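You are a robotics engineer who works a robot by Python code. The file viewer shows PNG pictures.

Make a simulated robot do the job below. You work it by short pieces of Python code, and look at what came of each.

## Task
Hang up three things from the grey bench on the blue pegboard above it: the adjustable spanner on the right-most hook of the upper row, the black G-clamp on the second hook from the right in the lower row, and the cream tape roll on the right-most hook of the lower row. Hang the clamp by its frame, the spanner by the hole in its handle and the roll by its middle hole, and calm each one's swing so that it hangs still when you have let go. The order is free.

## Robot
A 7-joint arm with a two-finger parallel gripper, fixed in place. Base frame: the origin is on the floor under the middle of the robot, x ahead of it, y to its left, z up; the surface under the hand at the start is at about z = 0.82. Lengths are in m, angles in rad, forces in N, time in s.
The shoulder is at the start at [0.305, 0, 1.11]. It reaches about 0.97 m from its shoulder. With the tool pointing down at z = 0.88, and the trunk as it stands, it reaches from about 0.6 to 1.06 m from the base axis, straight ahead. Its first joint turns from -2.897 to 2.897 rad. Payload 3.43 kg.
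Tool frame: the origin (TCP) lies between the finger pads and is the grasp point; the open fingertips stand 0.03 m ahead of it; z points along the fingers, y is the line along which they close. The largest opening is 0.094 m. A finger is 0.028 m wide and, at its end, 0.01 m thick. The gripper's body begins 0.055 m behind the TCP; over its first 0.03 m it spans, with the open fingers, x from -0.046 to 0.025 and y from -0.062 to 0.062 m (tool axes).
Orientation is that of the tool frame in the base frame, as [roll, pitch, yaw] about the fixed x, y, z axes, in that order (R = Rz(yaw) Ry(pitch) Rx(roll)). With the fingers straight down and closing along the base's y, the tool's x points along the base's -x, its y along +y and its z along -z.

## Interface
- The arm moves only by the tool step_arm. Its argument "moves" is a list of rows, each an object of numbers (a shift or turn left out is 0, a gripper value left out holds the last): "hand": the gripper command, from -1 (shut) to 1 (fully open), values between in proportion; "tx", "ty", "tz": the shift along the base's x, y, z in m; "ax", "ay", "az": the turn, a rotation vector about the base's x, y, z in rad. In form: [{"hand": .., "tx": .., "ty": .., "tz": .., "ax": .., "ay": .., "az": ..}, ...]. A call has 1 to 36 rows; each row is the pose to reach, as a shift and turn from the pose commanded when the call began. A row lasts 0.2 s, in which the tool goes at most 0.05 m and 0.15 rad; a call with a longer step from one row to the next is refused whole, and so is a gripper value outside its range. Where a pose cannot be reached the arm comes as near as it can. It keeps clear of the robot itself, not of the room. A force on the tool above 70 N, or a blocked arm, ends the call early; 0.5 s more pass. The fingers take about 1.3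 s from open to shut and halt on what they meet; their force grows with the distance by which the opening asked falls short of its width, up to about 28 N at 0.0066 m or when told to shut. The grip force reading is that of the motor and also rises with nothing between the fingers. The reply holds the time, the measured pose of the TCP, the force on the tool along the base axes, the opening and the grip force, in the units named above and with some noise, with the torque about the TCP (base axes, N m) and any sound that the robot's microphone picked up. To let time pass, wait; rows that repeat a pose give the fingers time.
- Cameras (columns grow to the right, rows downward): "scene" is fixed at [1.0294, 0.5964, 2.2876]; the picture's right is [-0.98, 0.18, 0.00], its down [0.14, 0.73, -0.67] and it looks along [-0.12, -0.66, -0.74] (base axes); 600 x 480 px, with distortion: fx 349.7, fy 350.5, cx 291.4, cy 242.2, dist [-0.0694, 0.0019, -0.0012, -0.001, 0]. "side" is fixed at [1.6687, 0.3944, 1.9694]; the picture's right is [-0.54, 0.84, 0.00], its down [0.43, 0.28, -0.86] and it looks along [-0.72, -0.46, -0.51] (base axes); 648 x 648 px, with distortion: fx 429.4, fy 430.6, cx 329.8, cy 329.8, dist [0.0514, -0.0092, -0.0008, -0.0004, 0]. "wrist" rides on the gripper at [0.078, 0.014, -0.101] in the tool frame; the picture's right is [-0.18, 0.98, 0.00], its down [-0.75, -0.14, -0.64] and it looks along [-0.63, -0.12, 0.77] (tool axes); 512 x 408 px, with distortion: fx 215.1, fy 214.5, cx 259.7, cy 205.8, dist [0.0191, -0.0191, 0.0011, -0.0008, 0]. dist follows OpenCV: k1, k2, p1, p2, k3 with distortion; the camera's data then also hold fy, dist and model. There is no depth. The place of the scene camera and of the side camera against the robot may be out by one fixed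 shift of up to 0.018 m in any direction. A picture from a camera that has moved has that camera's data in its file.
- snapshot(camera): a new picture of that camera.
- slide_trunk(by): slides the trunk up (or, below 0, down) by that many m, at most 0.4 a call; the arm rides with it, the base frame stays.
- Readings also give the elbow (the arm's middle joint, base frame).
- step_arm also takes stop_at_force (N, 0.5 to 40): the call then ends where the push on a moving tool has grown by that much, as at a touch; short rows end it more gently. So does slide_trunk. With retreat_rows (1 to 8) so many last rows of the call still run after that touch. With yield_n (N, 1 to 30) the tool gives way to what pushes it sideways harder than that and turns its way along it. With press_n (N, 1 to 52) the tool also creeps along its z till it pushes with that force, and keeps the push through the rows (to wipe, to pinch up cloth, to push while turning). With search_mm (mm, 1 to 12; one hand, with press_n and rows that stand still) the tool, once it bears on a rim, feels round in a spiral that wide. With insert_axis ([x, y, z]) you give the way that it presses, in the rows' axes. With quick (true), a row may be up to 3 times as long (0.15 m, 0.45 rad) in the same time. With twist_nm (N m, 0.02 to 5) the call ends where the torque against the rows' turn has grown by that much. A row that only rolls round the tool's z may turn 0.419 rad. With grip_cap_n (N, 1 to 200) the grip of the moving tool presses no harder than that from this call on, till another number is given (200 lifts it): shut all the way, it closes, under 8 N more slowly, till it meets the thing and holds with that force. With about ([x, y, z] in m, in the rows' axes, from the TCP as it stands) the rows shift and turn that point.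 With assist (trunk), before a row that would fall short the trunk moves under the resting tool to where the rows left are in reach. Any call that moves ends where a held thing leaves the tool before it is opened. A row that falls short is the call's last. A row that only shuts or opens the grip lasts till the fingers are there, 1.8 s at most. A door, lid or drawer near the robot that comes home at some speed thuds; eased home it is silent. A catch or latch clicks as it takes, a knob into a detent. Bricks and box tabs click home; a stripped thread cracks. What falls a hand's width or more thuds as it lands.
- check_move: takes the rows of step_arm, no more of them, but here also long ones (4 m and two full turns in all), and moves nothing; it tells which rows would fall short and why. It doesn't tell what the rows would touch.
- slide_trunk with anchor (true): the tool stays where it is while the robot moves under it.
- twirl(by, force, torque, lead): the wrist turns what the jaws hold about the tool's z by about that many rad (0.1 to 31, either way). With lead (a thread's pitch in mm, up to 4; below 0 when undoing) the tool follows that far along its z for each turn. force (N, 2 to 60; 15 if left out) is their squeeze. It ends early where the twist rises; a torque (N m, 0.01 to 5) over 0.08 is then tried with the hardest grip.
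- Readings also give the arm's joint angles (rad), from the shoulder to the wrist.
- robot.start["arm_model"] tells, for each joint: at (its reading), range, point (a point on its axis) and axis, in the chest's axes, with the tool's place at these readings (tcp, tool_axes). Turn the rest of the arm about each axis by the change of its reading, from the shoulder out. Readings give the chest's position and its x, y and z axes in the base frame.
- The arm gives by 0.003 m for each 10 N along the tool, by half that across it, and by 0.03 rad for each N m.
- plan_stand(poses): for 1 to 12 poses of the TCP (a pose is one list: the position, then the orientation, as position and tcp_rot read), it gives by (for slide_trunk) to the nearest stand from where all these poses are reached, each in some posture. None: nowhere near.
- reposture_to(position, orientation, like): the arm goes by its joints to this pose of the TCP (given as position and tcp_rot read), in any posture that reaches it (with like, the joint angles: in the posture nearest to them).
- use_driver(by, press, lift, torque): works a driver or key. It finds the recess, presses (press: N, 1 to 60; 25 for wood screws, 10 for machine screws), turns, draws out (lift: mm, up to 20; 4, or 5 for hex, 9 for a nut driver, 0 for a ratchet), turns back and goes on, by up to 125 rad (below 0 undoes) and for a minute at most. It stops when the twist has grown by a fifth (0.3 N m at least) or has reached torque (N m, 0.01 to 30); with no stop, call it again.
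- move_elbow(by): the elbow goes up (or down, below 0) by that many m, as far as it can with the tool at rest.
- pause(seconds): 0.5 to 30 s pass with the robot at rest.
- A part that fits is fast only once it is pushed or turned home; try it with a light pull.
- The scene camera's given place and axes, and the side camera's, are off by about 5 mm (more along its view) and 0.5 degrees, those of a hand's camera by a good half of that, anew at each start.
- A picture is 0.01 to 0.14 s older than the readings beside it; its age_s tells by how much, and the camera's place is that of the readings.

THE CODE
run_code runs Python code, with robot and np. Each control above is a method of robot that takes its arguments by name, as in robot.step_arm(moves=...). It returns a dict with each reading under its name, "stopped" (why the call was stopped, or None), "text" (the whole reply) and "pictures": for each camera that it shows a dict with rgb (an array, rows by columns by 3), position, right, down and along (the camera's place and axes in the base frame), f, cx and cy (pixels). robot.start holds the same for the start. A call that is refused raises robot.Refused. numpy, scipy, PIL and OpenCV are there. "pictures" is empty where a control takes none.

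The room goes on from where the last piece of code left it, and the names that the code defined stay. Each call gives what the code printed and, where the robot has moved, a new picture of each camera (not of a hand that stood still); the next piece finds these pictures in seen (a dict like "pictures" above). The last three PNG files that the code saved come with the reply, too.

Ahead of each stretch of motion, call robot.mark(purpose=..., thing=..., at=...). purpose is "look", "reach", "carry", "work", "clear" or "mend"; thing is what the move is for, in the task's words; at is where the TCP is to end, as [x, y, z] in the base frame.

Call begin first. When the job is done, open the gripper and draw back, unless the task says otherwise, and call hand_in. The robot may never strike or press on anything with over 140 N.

Request:
begin()

```text
The code runs in /workdir/runs/start0.
time_s: 0.0
position: [0.9513, -0.1288, 1.1619]
tcp_rot: [3.141, -0.002, 3.141]
wrist_force: [-0.2, -0.1, 0.3]
ft_torque: [-0.02, 0.0, -0.03]
gripper_width: 0.094
gripper_force: 0.0
joint angles: [0.663, 1.803, -1.192, 0.998, 1.569, -2.011, 0.379]
elbow: [0.6351, -0.2135, 1.2208]
trunk travel left (down, up): [-0.225, 0.265]
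chest position: [0.3063, 0.0001, 1.1082]
chest axes: [[1.0, 0.0, -0.0017], [0.0, 1.0, 0.0003], [0.0017, -0.0003, 1.0]]
at 0 s; pictures: scene, wrist, side
```

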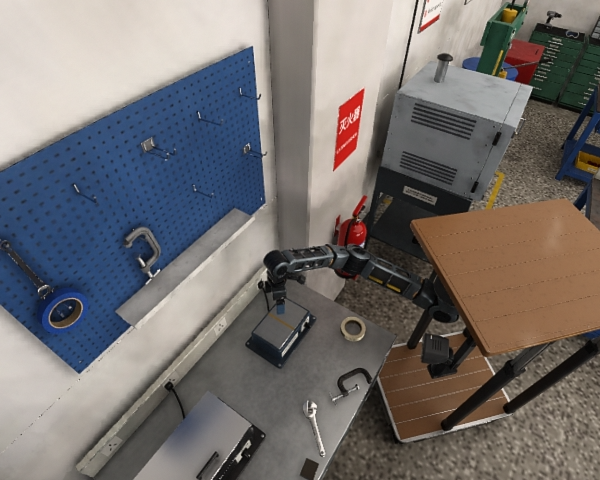

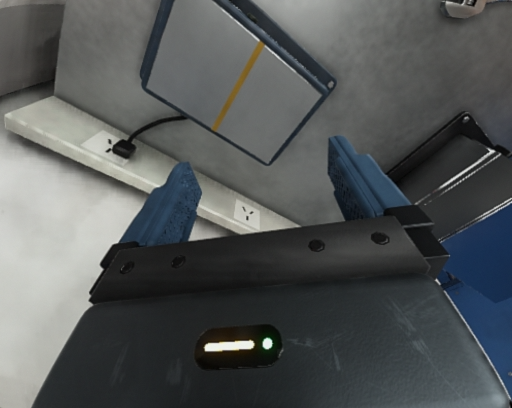

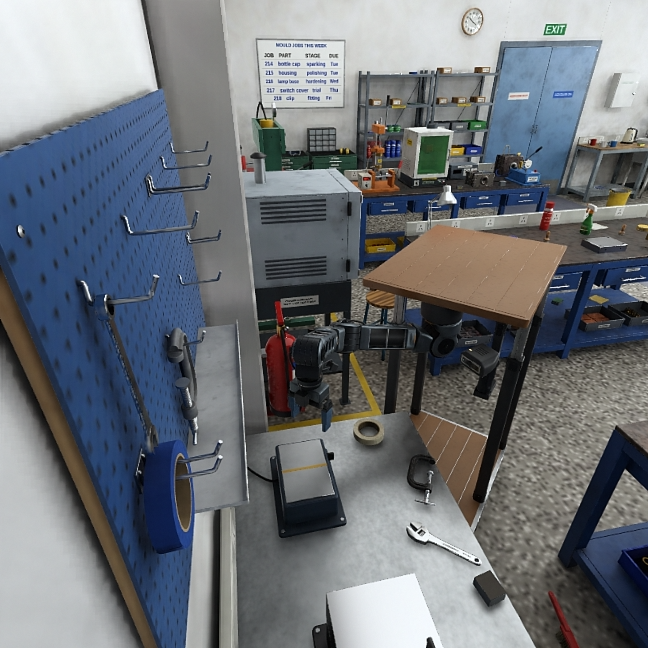

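```python
import numpy as np, cv2, json
from PIL import Image
s = robot.start
for k,v in s.items():
    if k not in ('pictures',):
        print(k, v)
for c,p in s['pictures'].items():
    print(c, {k:v for k,v in p.items() if k!='rgb'}, p['rgb'].shape)
def save(img,name,box=None,sc=1):
    im=Image.fromarray(img)
    if box: im=im.crop(box)
    im=im.resize((int(im.width*sc),int(im.height*sc)),Image.BICUBIC)
    im.save(name)
save(s['pictures']['scene']['rgb'],'a.png',None,2.5)
save(s['pictures']['side']['rgb'],'b.png',None,2.2)
print([m for m in dir(robot) if not m.startswith('_')])
```

```text
stopped None
text time_s: 0.0
position: [0.9513, -0.1288, 1.1619]
tcp_rot: [3.141, -0.002, 3.141]
wrist_force: [-0.2, -0.1, 0.3]
ft_torque: [-0.02, 0.0, -0.03]
gripper_width: 0.094
gripper_force: 0.0
joint angles: [0.663, 1.803, -1.192, 0.998, 1.569, -2.011, 0.379]
elbow: [0.6351, -0.2135, 1.2208]
trunk travel left (down, up): [-0.225, 0.265]
chest position: [0.3063, 0.0001, 1.1082]
chest axes: [[1.0, 0.0, -0.0017], [0.0, 1.0, 0.0003], [0.0017, -0.0003, 1.0]]
time_s 0.0
position [0.9513, -0.1288, 1.1619]
tcp_rot [3.141, -0.002, 3.141]
wrist_force [-0.2, -0.1, 0.3]
ft_torque [-0.02, 0.0, -0.03]
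gripper_width 0.094
gripper_force 0.0
joint angles [0.663, 1.803, -1.192, 0.998, 1.569, -2.011, 0.379]
elbow [0.6351, -0.2135, 1.2208]
trunk travel left (down, up) [-0.225, 0.265]
chest position [0.3063, 0.0001, 1.1082]
chest axes [[1.0, 0.0, -0.0017], [0.0, 1.0, 0.0003], [0.0017, -0.0003, 1.0]]
arm_model {'at': [0.66375, 1.8024, -1.19206, 0.99868, 1.56853, -2.01079, 0.37891], 'range': [[-2.86234, 2.86234], [-1.46608, 2.16421], [-2.56563, 2.56563], [0.03491, 2.56563], [-2.86234, 2.86234], [-2.00713, 2.00713], [-3.00197, 3.00197]], 'point': [[-0.0021, 0.0003, 0.1014], [-0.0019, 0.0003, 0.0014], [0.0907, -0.0721, 0.0293], [0.3265, -0.2105, 0.1085], [0.4369, -0.2085, 0.1574], [0.6408, -0.1272, 0.2614], [0.641, -0.1272, 0.1914]], 'axis': [[0.0017, -0.0003, -1.0], [-0.616, -0.7877, -0.0008], [0.7663, -0.5995, 0.231], [-0.3973, -0.1597, 0.9037], [0.8394, 0.3348, 0.4282], [0.3701, -0.929, 0.001], [0.0027, 0.0, -1.0]], 'slides': [False, False, False, False, False, False, False], 'tcp': [0.6413, -0.1272, 0.0564], 'tool_axes': [[-1.0, -0.0002, -0.0027], [-0.0002, 1.0, 0.0], [0.0027, 0.0, -1.0]]}
scene {'position': array([1.0294, 0.5964, 2.2876]), 'right': array([-0.983 ,  0.1837,  0.    ]), 'down': array([ 0.1361,  0.7281, -0.6718]), 'along': array([-0.1234, -0.6604, -0.7407]), 'f': 349.7, 'cx': 291.4, 'cy': 242.2, 'fy': 350.5, 'dist': array([-0.0694,  0.0019, -0.0012, -0.001 ,  0.    ]), 'model': 'radial', 'age_s': 0.119} (480, 600, 3)
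wrist {'position': array([ 0.8726, -0.1126,  1.2628]), 'right': array([0.1849, 0.9827, 0.0015]), 'down': array([ 0.7539, -0.1428,  0.6413]), 'along': array([ 0.6305, -0.1174, -0.7673]), 'f': 215.1, 'cx': 259.7, 'cy': 205.8, 'fy': 214.5, 'dist': array([ 0.0191, -0.0191,  0.0011, -0.0008,  0.    ]), 'model': 'radial', 'age_s': 0.09} (408, 512, 3)
side {'position': array([1.6687, 0.3944, 1.9694]), 'right': array([-0.5418,  0.8405,  0.    ]), 'down': array([ 0.4317,  0.2783, -0.858 ]), 'along': array([-0.7212, -0.4649, -0.5136]), 'f': 429.4, 'cx': 329.8, 'cy': 329.8, 'fy': 430.6, 'dist': array([ 0.0514, -0.0092, -0.0008, -0.0004,  0.    ]), 'model': 'radial', 'age_s': 0.084} (648, 648, 3)
['Refused', 'start']
at 0 s; pictures: a.png, b.png
```

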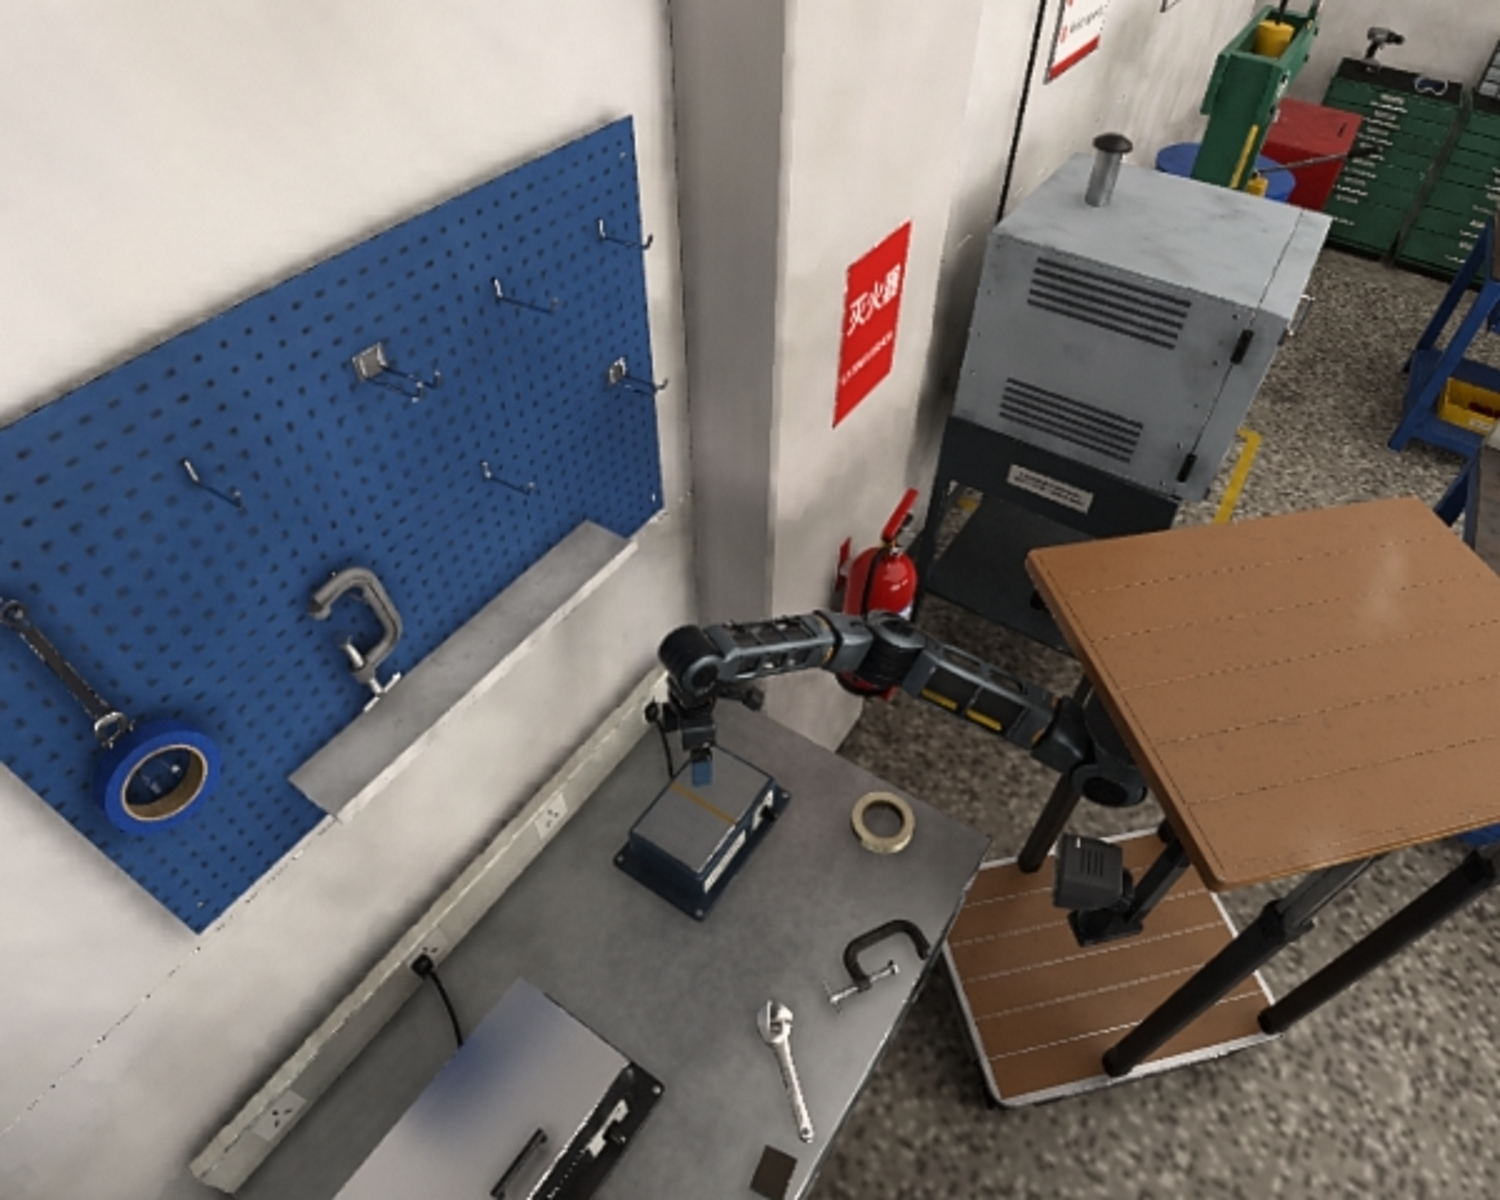

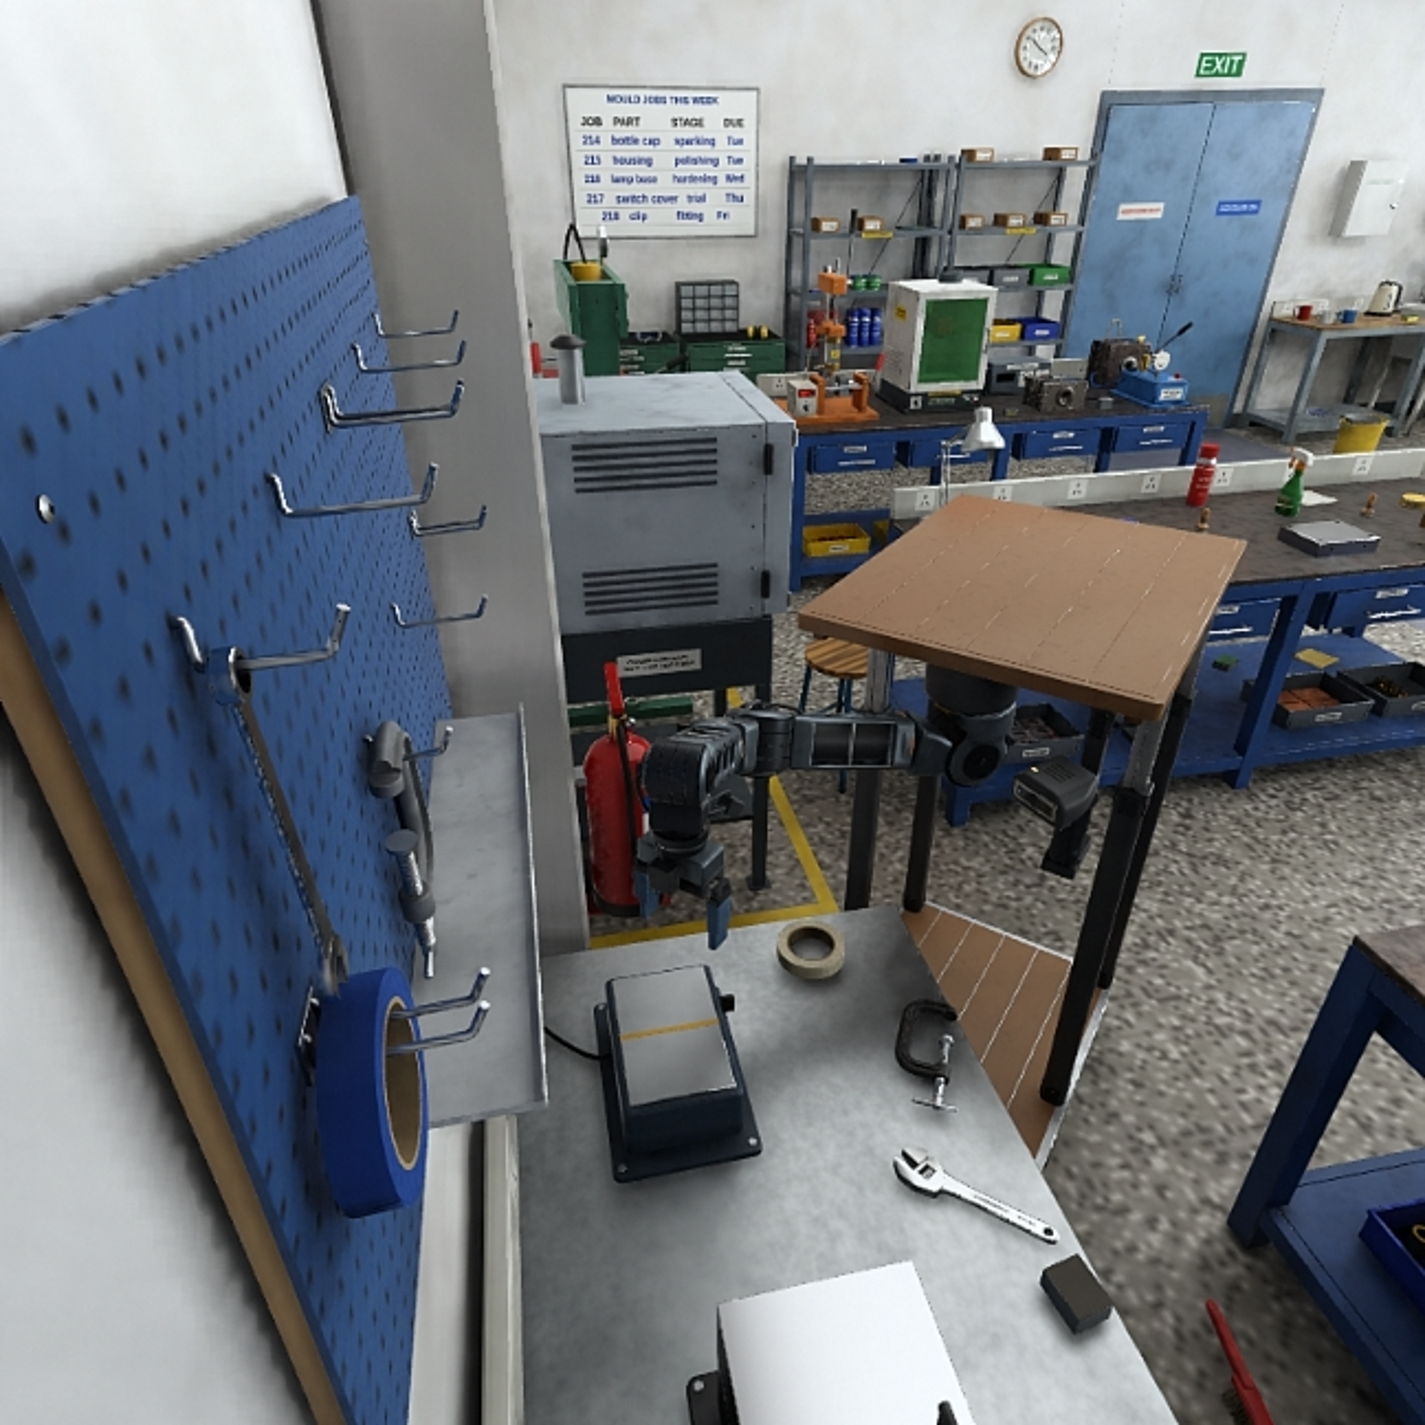

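```python
from scipy.spatial.transform import Rotation as Rot
from PIL import ImageDraw
def K(c): return np.array([[c['f'],0,c['cx']],[0,c.get('fy',c['f']),c['cy']],[0,0,1.]])
def Rc(c): return np.array([c['right'],c['down'],c['along']],float)
def ray(c,u,v):
    p=cv2.undistortPointsIter(np.array([[[u,v]]],float),K(c),np.array(c['dist'],float),None,None,(cv2.TERM_CRITERIA_COUNT|cv2.TERM_CRITERIA_EPS,50,1e-9))[0,0]
    d=Rc(c).T@np.array([p[0],p[1],1.]); return np.array(c['position'],float), d/np.linalg.norm(d)
def proj(c,P):
    P=np.atleast_2d(np.array(P,float)); q=(P-np.array(c['position']))@Rc(c).T
    uv,_=cv2.projectPoints(q,np.zeros(3),np.zeros(3),K(c),np.array(c['dist'],float)); uv=uv[:,0]
    return uv[0] if len(uv)==1 else uv
def tri(*rays):
    A=np.zeros((3,3));b=np.zeros(3)
    for o,d in rays:
        M=np.eye(3)-np.outer(d,d);A+=M;b+=M@o
    P=np.linalg.solve(A,b)
    return P,[float(np.linalg.norm((np.eye(3)-np.outer(d,d))@(P-o))) for o,d in rays]
def onplane(r,n,p0):
    o,d=r; n=np.array(n,float); return o+d*((np.array(p0)-o)@n)/(d@n)
def onz(c,u,v,z): return onplane(ray(c,u,v),[0,0,1],[0,0,z])
def avg(cam,n=8):
    ps=[robot.snapshot(camera=cam)['pictures'][cam] for i in range(n)]
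    c=dict(ps[-1]); c['rgb']=np.mean([p['rgb'].astype(float) for p in ps],0).round().astype(np.uint8); return c
def zoom(c,box,sc,name,pts=None,grid=10,gamma=1.0):
    img=c['rgb'] if isinstance(c,dict) else c
    if gamma!=1: img=(255*(img/255.)**gamma).astype(np.uint8)
    x0,y0,x1,y1=box
    im=Image.fromarray(img).crop(box).resize((int((x1-x0)*sc),int((y1-y0)*sc)),Image.BICUBIC)
    d=ImageDraw.Draw(im)
    if grid:
        for x in range((x0//grid+1)*grid,x1,grid):
            X=(x-x0+.5)*sc; d.line([X,0,X,8],fill='yellow'); d.text((X+2,8),str(x),fill='yellow')
        for y in range((y0//grid+1)*grid,y1,grid):
            Y=(y-y0+.5)*sc; d.line([0,Y,8,Y],fill='yellow'); d.text((10,Y-5),str(y),fill='yellow')
        for x in range((x0//grid+1)*grid,x1,grid):
            for y in range((y0//grid+1)*grid,y1,grid):
                X=(x-x0+.5)*sc;Y=(y-y0+.5)*sc; d.ellipse([X-1,Y-1,X+1,Y+1],fill='yellow')
    if pts is not None:
        for u,v in np.atleast_2d(pts):
            X=(u-x0+.5)*sc;Y=(v-y0+.5)*sc; d.ellipse([X-2,Y-2,X+2,Y+2],fill='red')
    im.save(name)
np.set_printoptions(precision=4,suppress=True,linewidth=150)
S0=avg('scene',12); D0=avg('side',12); W0=avg('wrist',6)
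zoom(S0,(180,70,280,220),9,'a.png')
zoom(D0,(150,125,240,300),8,'b.png')
r=robot.snapshot(camera='side'); print(r['text'])
```

```text
taken
at 0 s; pictures: a.png, b.png
```

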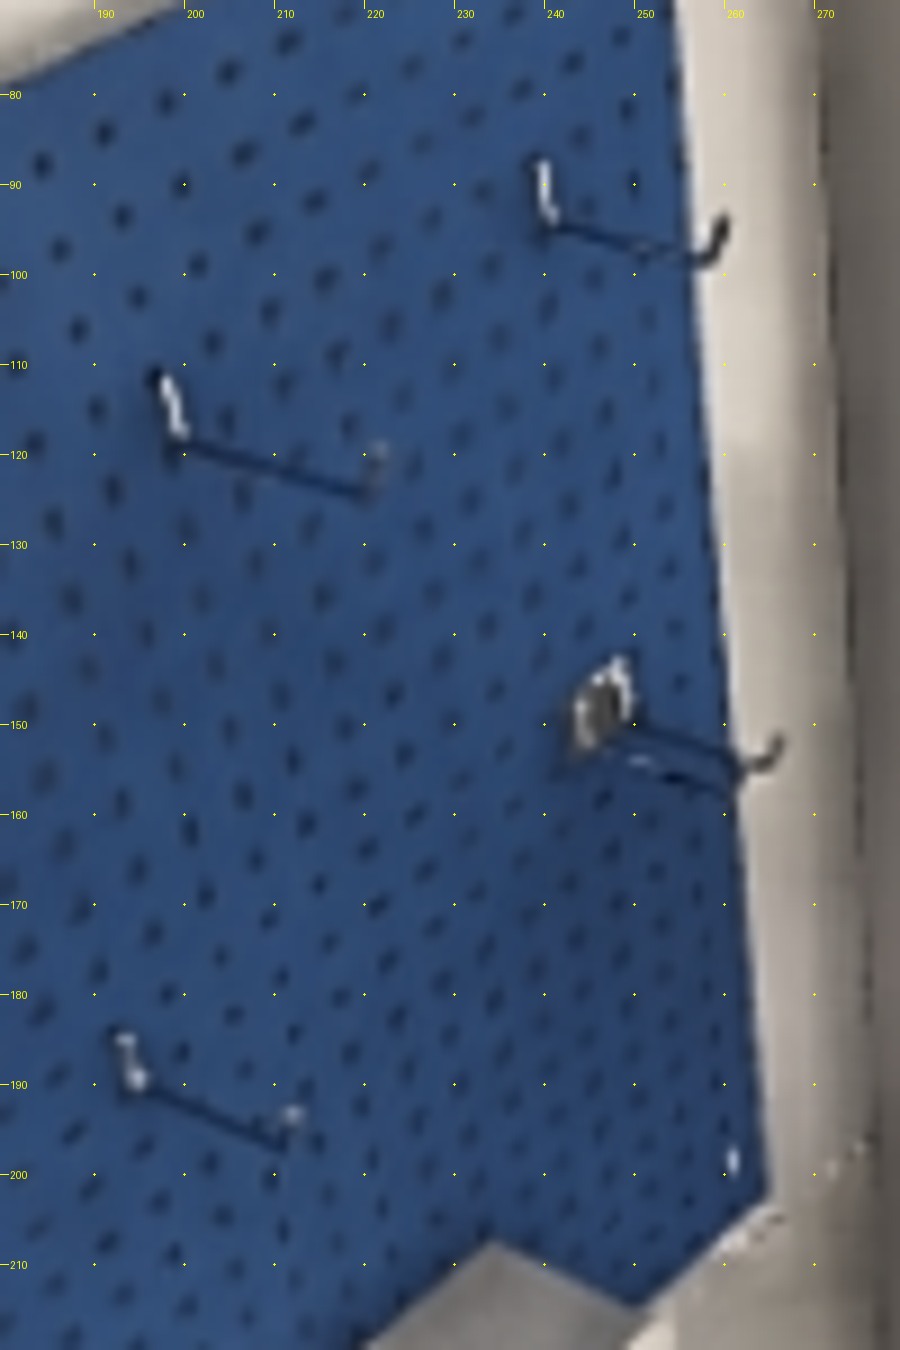

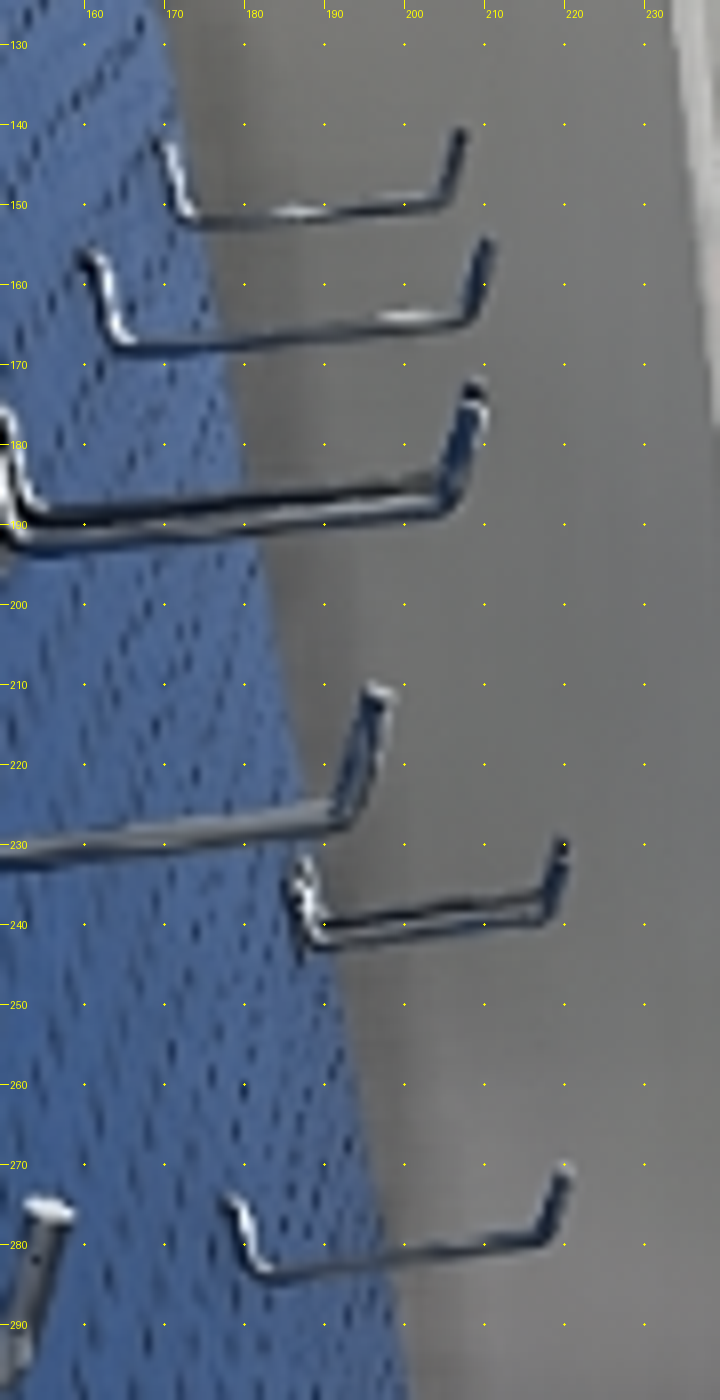

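```python
def T2(a,b,name=''):
    P,e=tri(ray(S0,*a),ray(D0,*b)); print(name,P,np.round(e,4)); return P
U_tip=T2((260.2,93.5),(207.2,140.7),'U tip')
U_bend=T2((258.3,98.8),(204.8,150),'U bend')
U_root=T2((240.7,94.5),(173,152),'U root')
U_top=T2((239.7,87.3),(170.3,142.5),'U top')
V_tip=T2((222,119),(210.4,154.5),'V tip')
V_bend=T2((220.3,124.6),(207.8,164.3),'V bend')
V_root=T2((199.5,118.7),(165,168),'V root')
L_tip=T2((212,193.2),(220,270.8),'L tip')
L_bend=T2((210.7,197),(217.3,279.5),'L bend')
L_root=T2((194.8,190),(182,284),'L root')
Dd_tip=T2((266.2,151.3),(219.8,229.5),'Dfar tip')
Dd_bend=T2((264.7,155),(217.8,236.5),'Dfar bend')
Dd_root=T2((249,149.5),(189.5,240),'Dfar root')
zoom(S0,(285,305,385,480),7,'a.png',gamma=0.8)
zoom(D0,(340,405,450,520),10,'b.png',gamma=0.8)
zoom(D0,(395,505,515,615),10,'c.png')
```

```text
U tip [ 0.9354 -0.4031  1.8311] [0.0004 0.0004]
U bend [ 0.9414 -0.4086  1.8126] [0.0001 0.0001]
U root [ 0.9903 -0.4559  1.8095] [0.0007 0.0007]
U top [ 0.9905 -0.4595  1.8293] [0.0004 0.0004]
V tip [ 1.0523 -0.2732  1.8302] [0.0004 0.0004]
V bend [ 1.0591 -0.2764  1.8133] [0.0001 0.0001]
V root [ 1.1151 -0.3305  1.8085] [0.0005 0.0005]
L tip [ 1.1128 -0.2263  1.6262] [0.0002 0.0002]
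L bend [ 1.1193 -0.2306  1.6088] [0.0004 0.0004]
L root [ 1.1674 -0.2791  1.6047] [0.0001 0.0001]
Dfar tip [ 0.927  -0.4121  1.627 ] [0.0004 0.0004]
Dfar bend [ 0.9323 -0.4172  1.6097] [0.0002 0.0002]
Dfar root [ 0.981  -0.4667  1.6053] [0.0001 0.0001]
at 0 s; pictures: a.png, b.png, c.png
```

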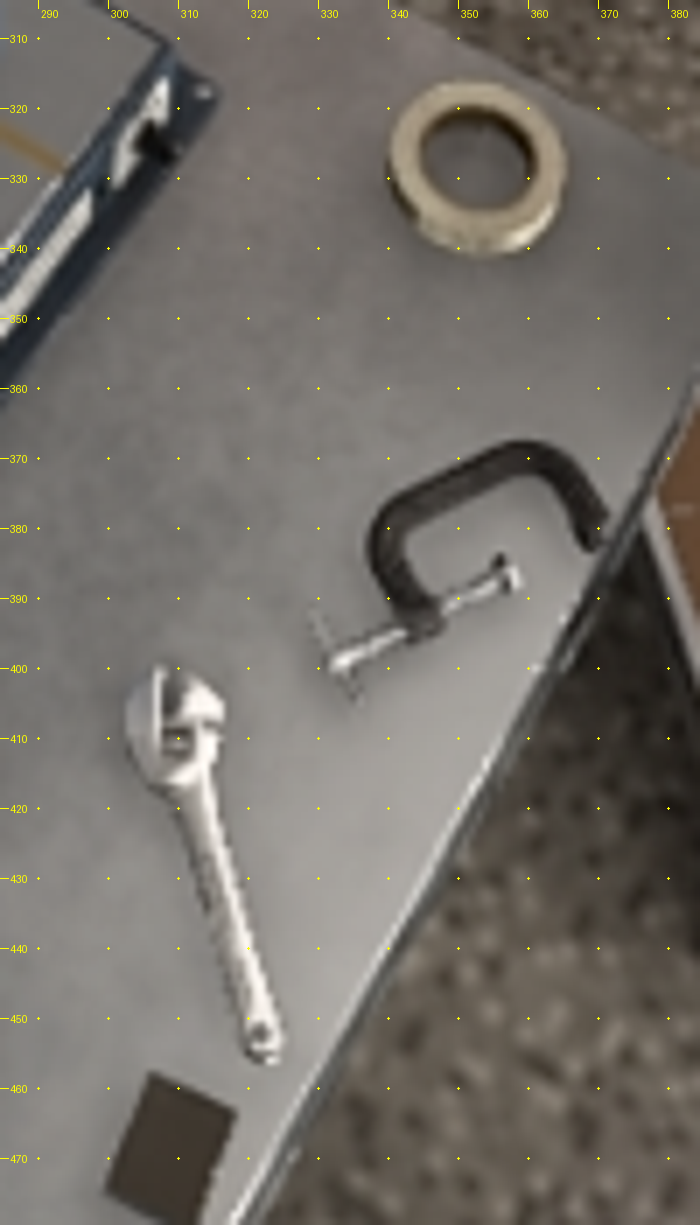

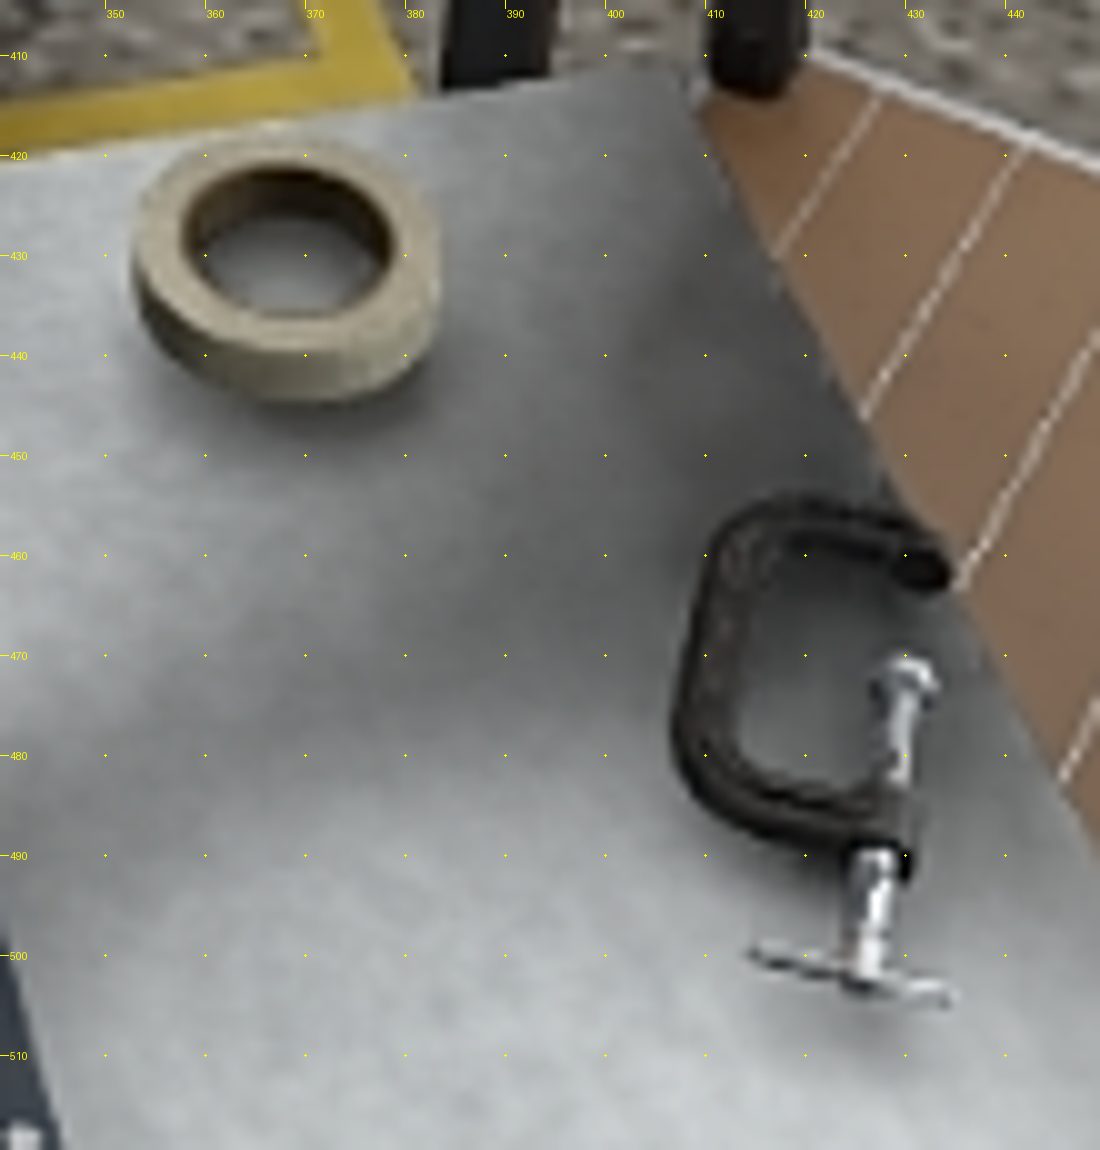

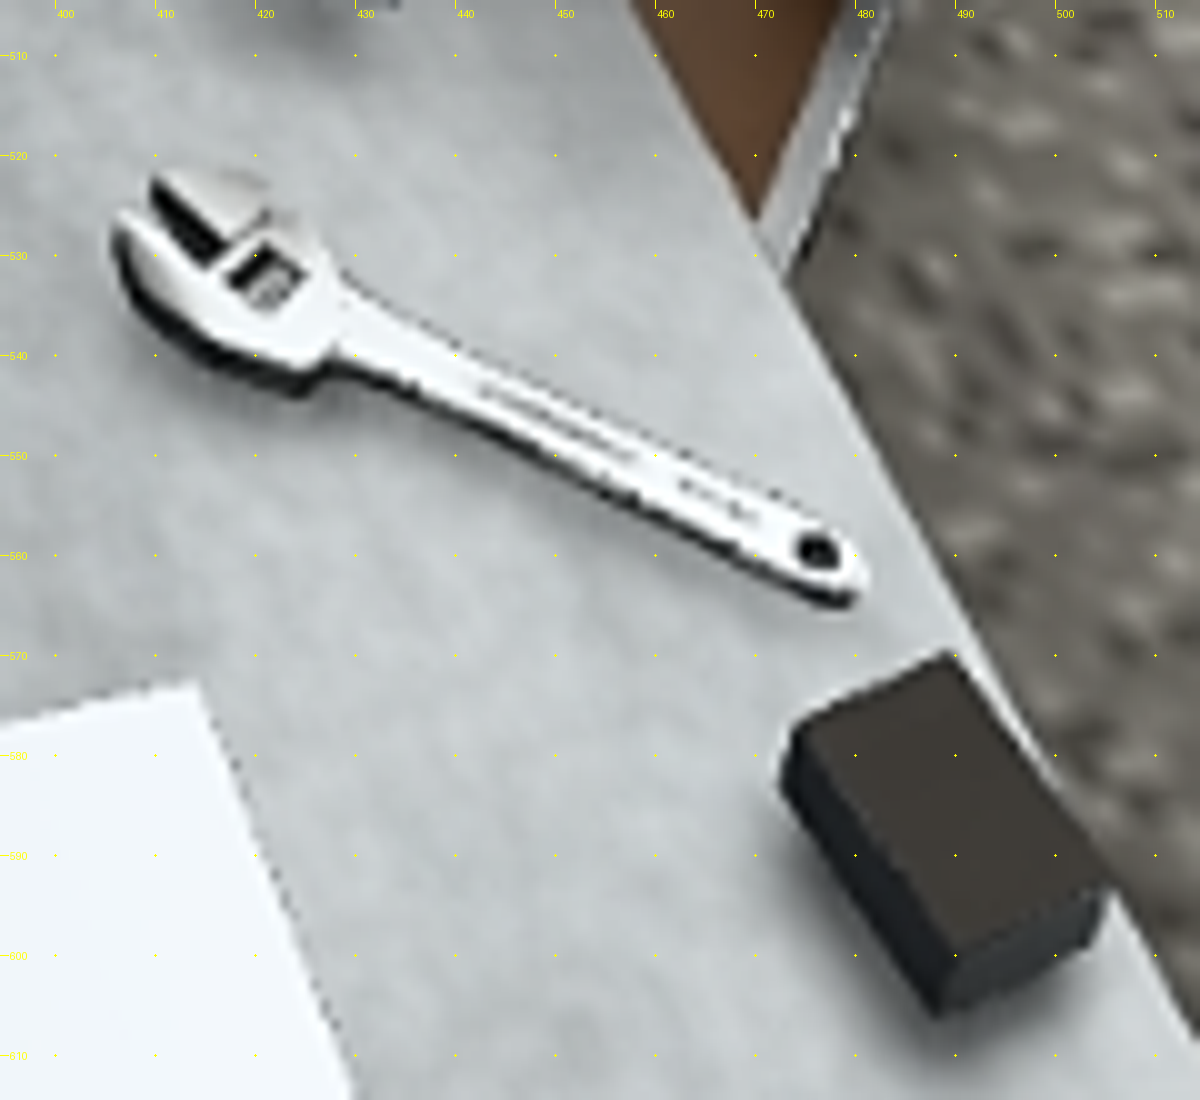

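```python
sp_hole=T2((321.8,452.2),(476.3,559.5),'sp hole')
sp_worm=T2((309.8,410),(421,532.3),'sp worm')
sp_jaw=T2((307,400),(406.3,525.8),'sp jaw')
cl_pad=T2((357,386.5),(430,472),'cl pad')
cl_T=T2((332.7,399.3),(426,501.5),'cl T')
cl_anv=T2((369.5,380.5),(431.5,460),'cl anvil')
tp_c=T2((352.7,327.4),(368.3,428.6),'tape top')
bc=T2((395.8,335.3),(406.5,411.5),'bench corner')
T2((318.3,463.3),(489.3,569.5),'block')
T2((305.8,457.7),(474,577),'block')
T2((253,46),(162.5,89.5),'board TR')
T2((313.6,317.5),(318.5,455),'?')
T2((279.5,365.3),(342,518.5),'scale screw')
T2((248.5,343.3),(283,531),'scale screw')
def rect(c,o,ex,ey,w,h,res):
    xs=np.arange(0,w,res);ys=np.arange(0,h,res)
    X,Y=np.meshgrid(xs,ys)
    P=np.array(o)+X[...,None]*np.array(ex)+Y[...,None]*np.array(ey)
    uv=proj(c,P.reshape(-1,3)).reshape(X.shape+(2,)).astype(np.float32)
    return cv2.remap(c['rgb'],uv[...,0],uv[...,1],cv2.INTER_CUBIC)
def top(c,x0,x1,y0,y1,z,res=0.0005,g=0.02,gamma=1):
    img=rect(c,[x0,y1,z],[1,0,0],[0,-1,0],x1-x0,y1-y0,res)
    if gamma!=1: img=(255*(img/255.)**gamma).astype(np.uint8)
    im=Image.fromarray(img);d=ImageDraw.Draw(im)
    xs=np.arange(np.ceil(x0/g)*g,x1,g);ys=np.arange(np.ceil(y0/g)*g,y1,g)
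    for x in xs:
        d.text(((x-x0)/res-10,2),'%.2f'%x,fill='red')
        for y in ys:
            X=(x-x0)/res;Y=(y1-y)/res;d.ellipse([X-1,Y-1,X+1,Y+1],fill='red')
    for y in ys: d.text((2,(y1-y)/res-5),'%.2f'%y,fill='red')
    return im
top(S0,0.45,0.95,-0.3,0.4,0.835,0.0006).save('a.png')
top(D0,0.45,0.95,-0.3,0.4,0.835,0.0006).save('b.png')
print(proj(S0,s['position']),proj(D0,s['position']))
```

```text
sp hole [0.8681 0.3507 0.8289] [0. 0.]
sp worm [0.8802 0.1959 0.8354] [0.001 0.001]
sp jaw [0.8822 0.1531 0.8314] [0.0005 0.0005]
cl pad [0.6701 0.1421 0.843 ] [0.0012 0.0012]
cl T [0.7811 0.1725 0.8408] [0.0008 0.0008]
cl anvil [0.608  0.1246 0.8308] [0.001 0.001]
tape top [ 0.61   -0.1193  0.8485] [0.0009 0.0009]
bench corner [ 0.4188 -0.0524  0.8221] [0.0012 0.0012]
block [0.8913 0.3874 0.8508] [0.0003 0.0003]
block [0.9316 0.3603 0.8494] [0.0006 0.0006]
board TR [ 0.9366 -0.5197  1.925 ] [0.0001 0.0001]
? [ 0.7633 -0.2379  0.7837] [0.0003 0.0003]
scale screw [ 0.9676 -0.0122  0.8356] [0.0027 0.0027]
scale screw [ 1.088  -0.1401  0.8272] [0.0008 0.0008]
[276.497  299.7298] [311.1025 416.9694]
at 0 s; pictures: a.png, b.png
```

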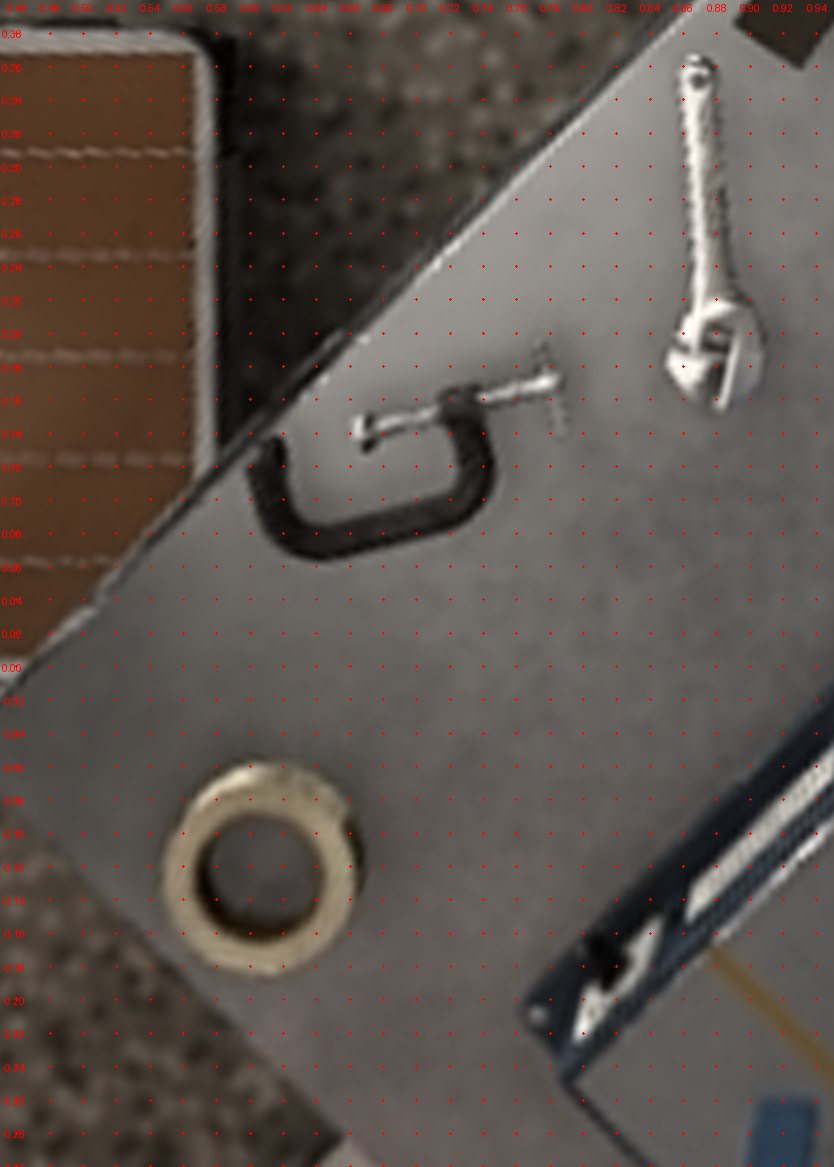

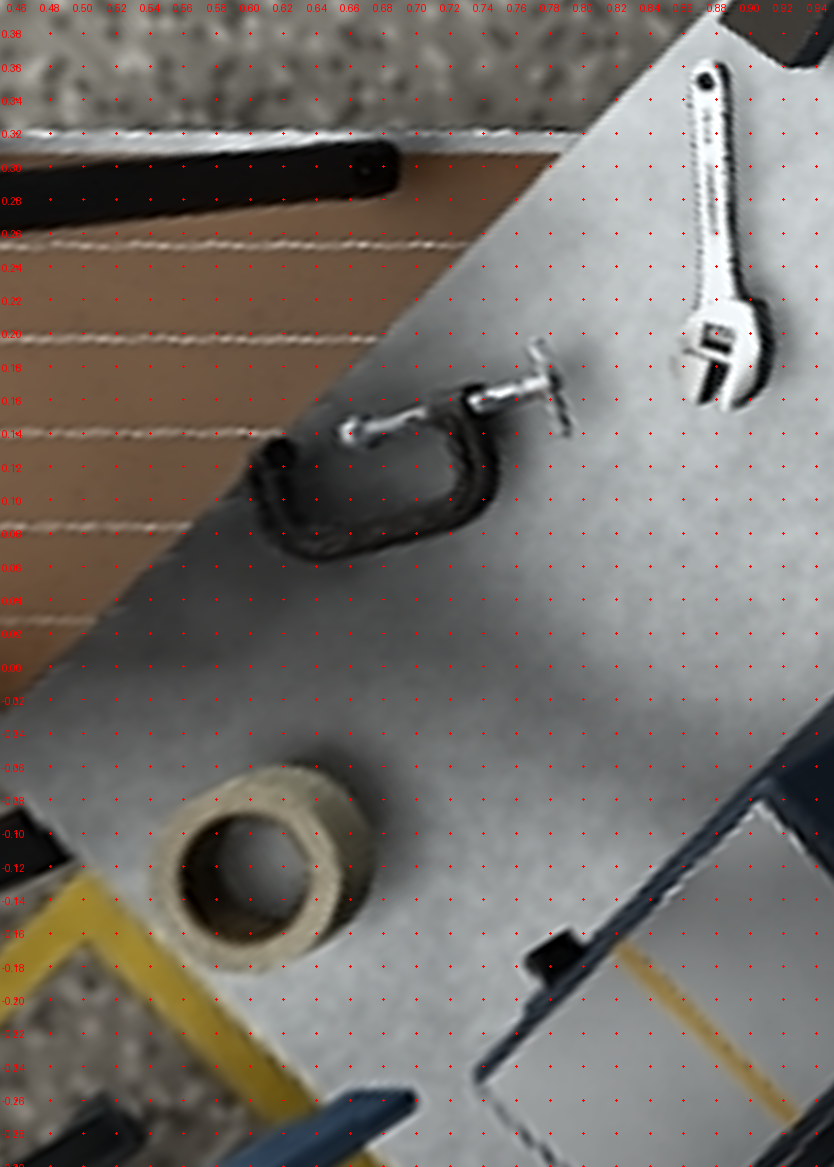

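```python
def RM(rpy): return Rot.from_euler('xyz',rpy).as_matrix()
def toolpts(r,pts): return np.array(r['position'])+np.array(pts)@RM(r['tcp_rot']).T
def fing(w): return [[sx*0.014,sy*(w/2+t),0.03] for sx in(-1,1) for sy in (-1,1) for t in (0,0.01)]
P=toolpts(s,fing(0.094))
zoom(S0,(250,255,315,325),14,'a.png',proj(S0,P),gamma=0.6)
zoom(D0,(280,365,350,440),14,'b.png',proj(D0,P),gamma=0.6)
al=np.array([0.7077,0.7065,0]); b=np.array([0.7065,-0.7077,0]); Z=np.array([0,0,1.])
o=U_root+al*1.0-b*0.03; o[2]=1.95
Image.fromarray(rect(S0,o,-al,-Z,1.15,0.62,0.0008)).save('c.png')
```

```text
at 0 s; pictures: a.png, b.png, c.png
```

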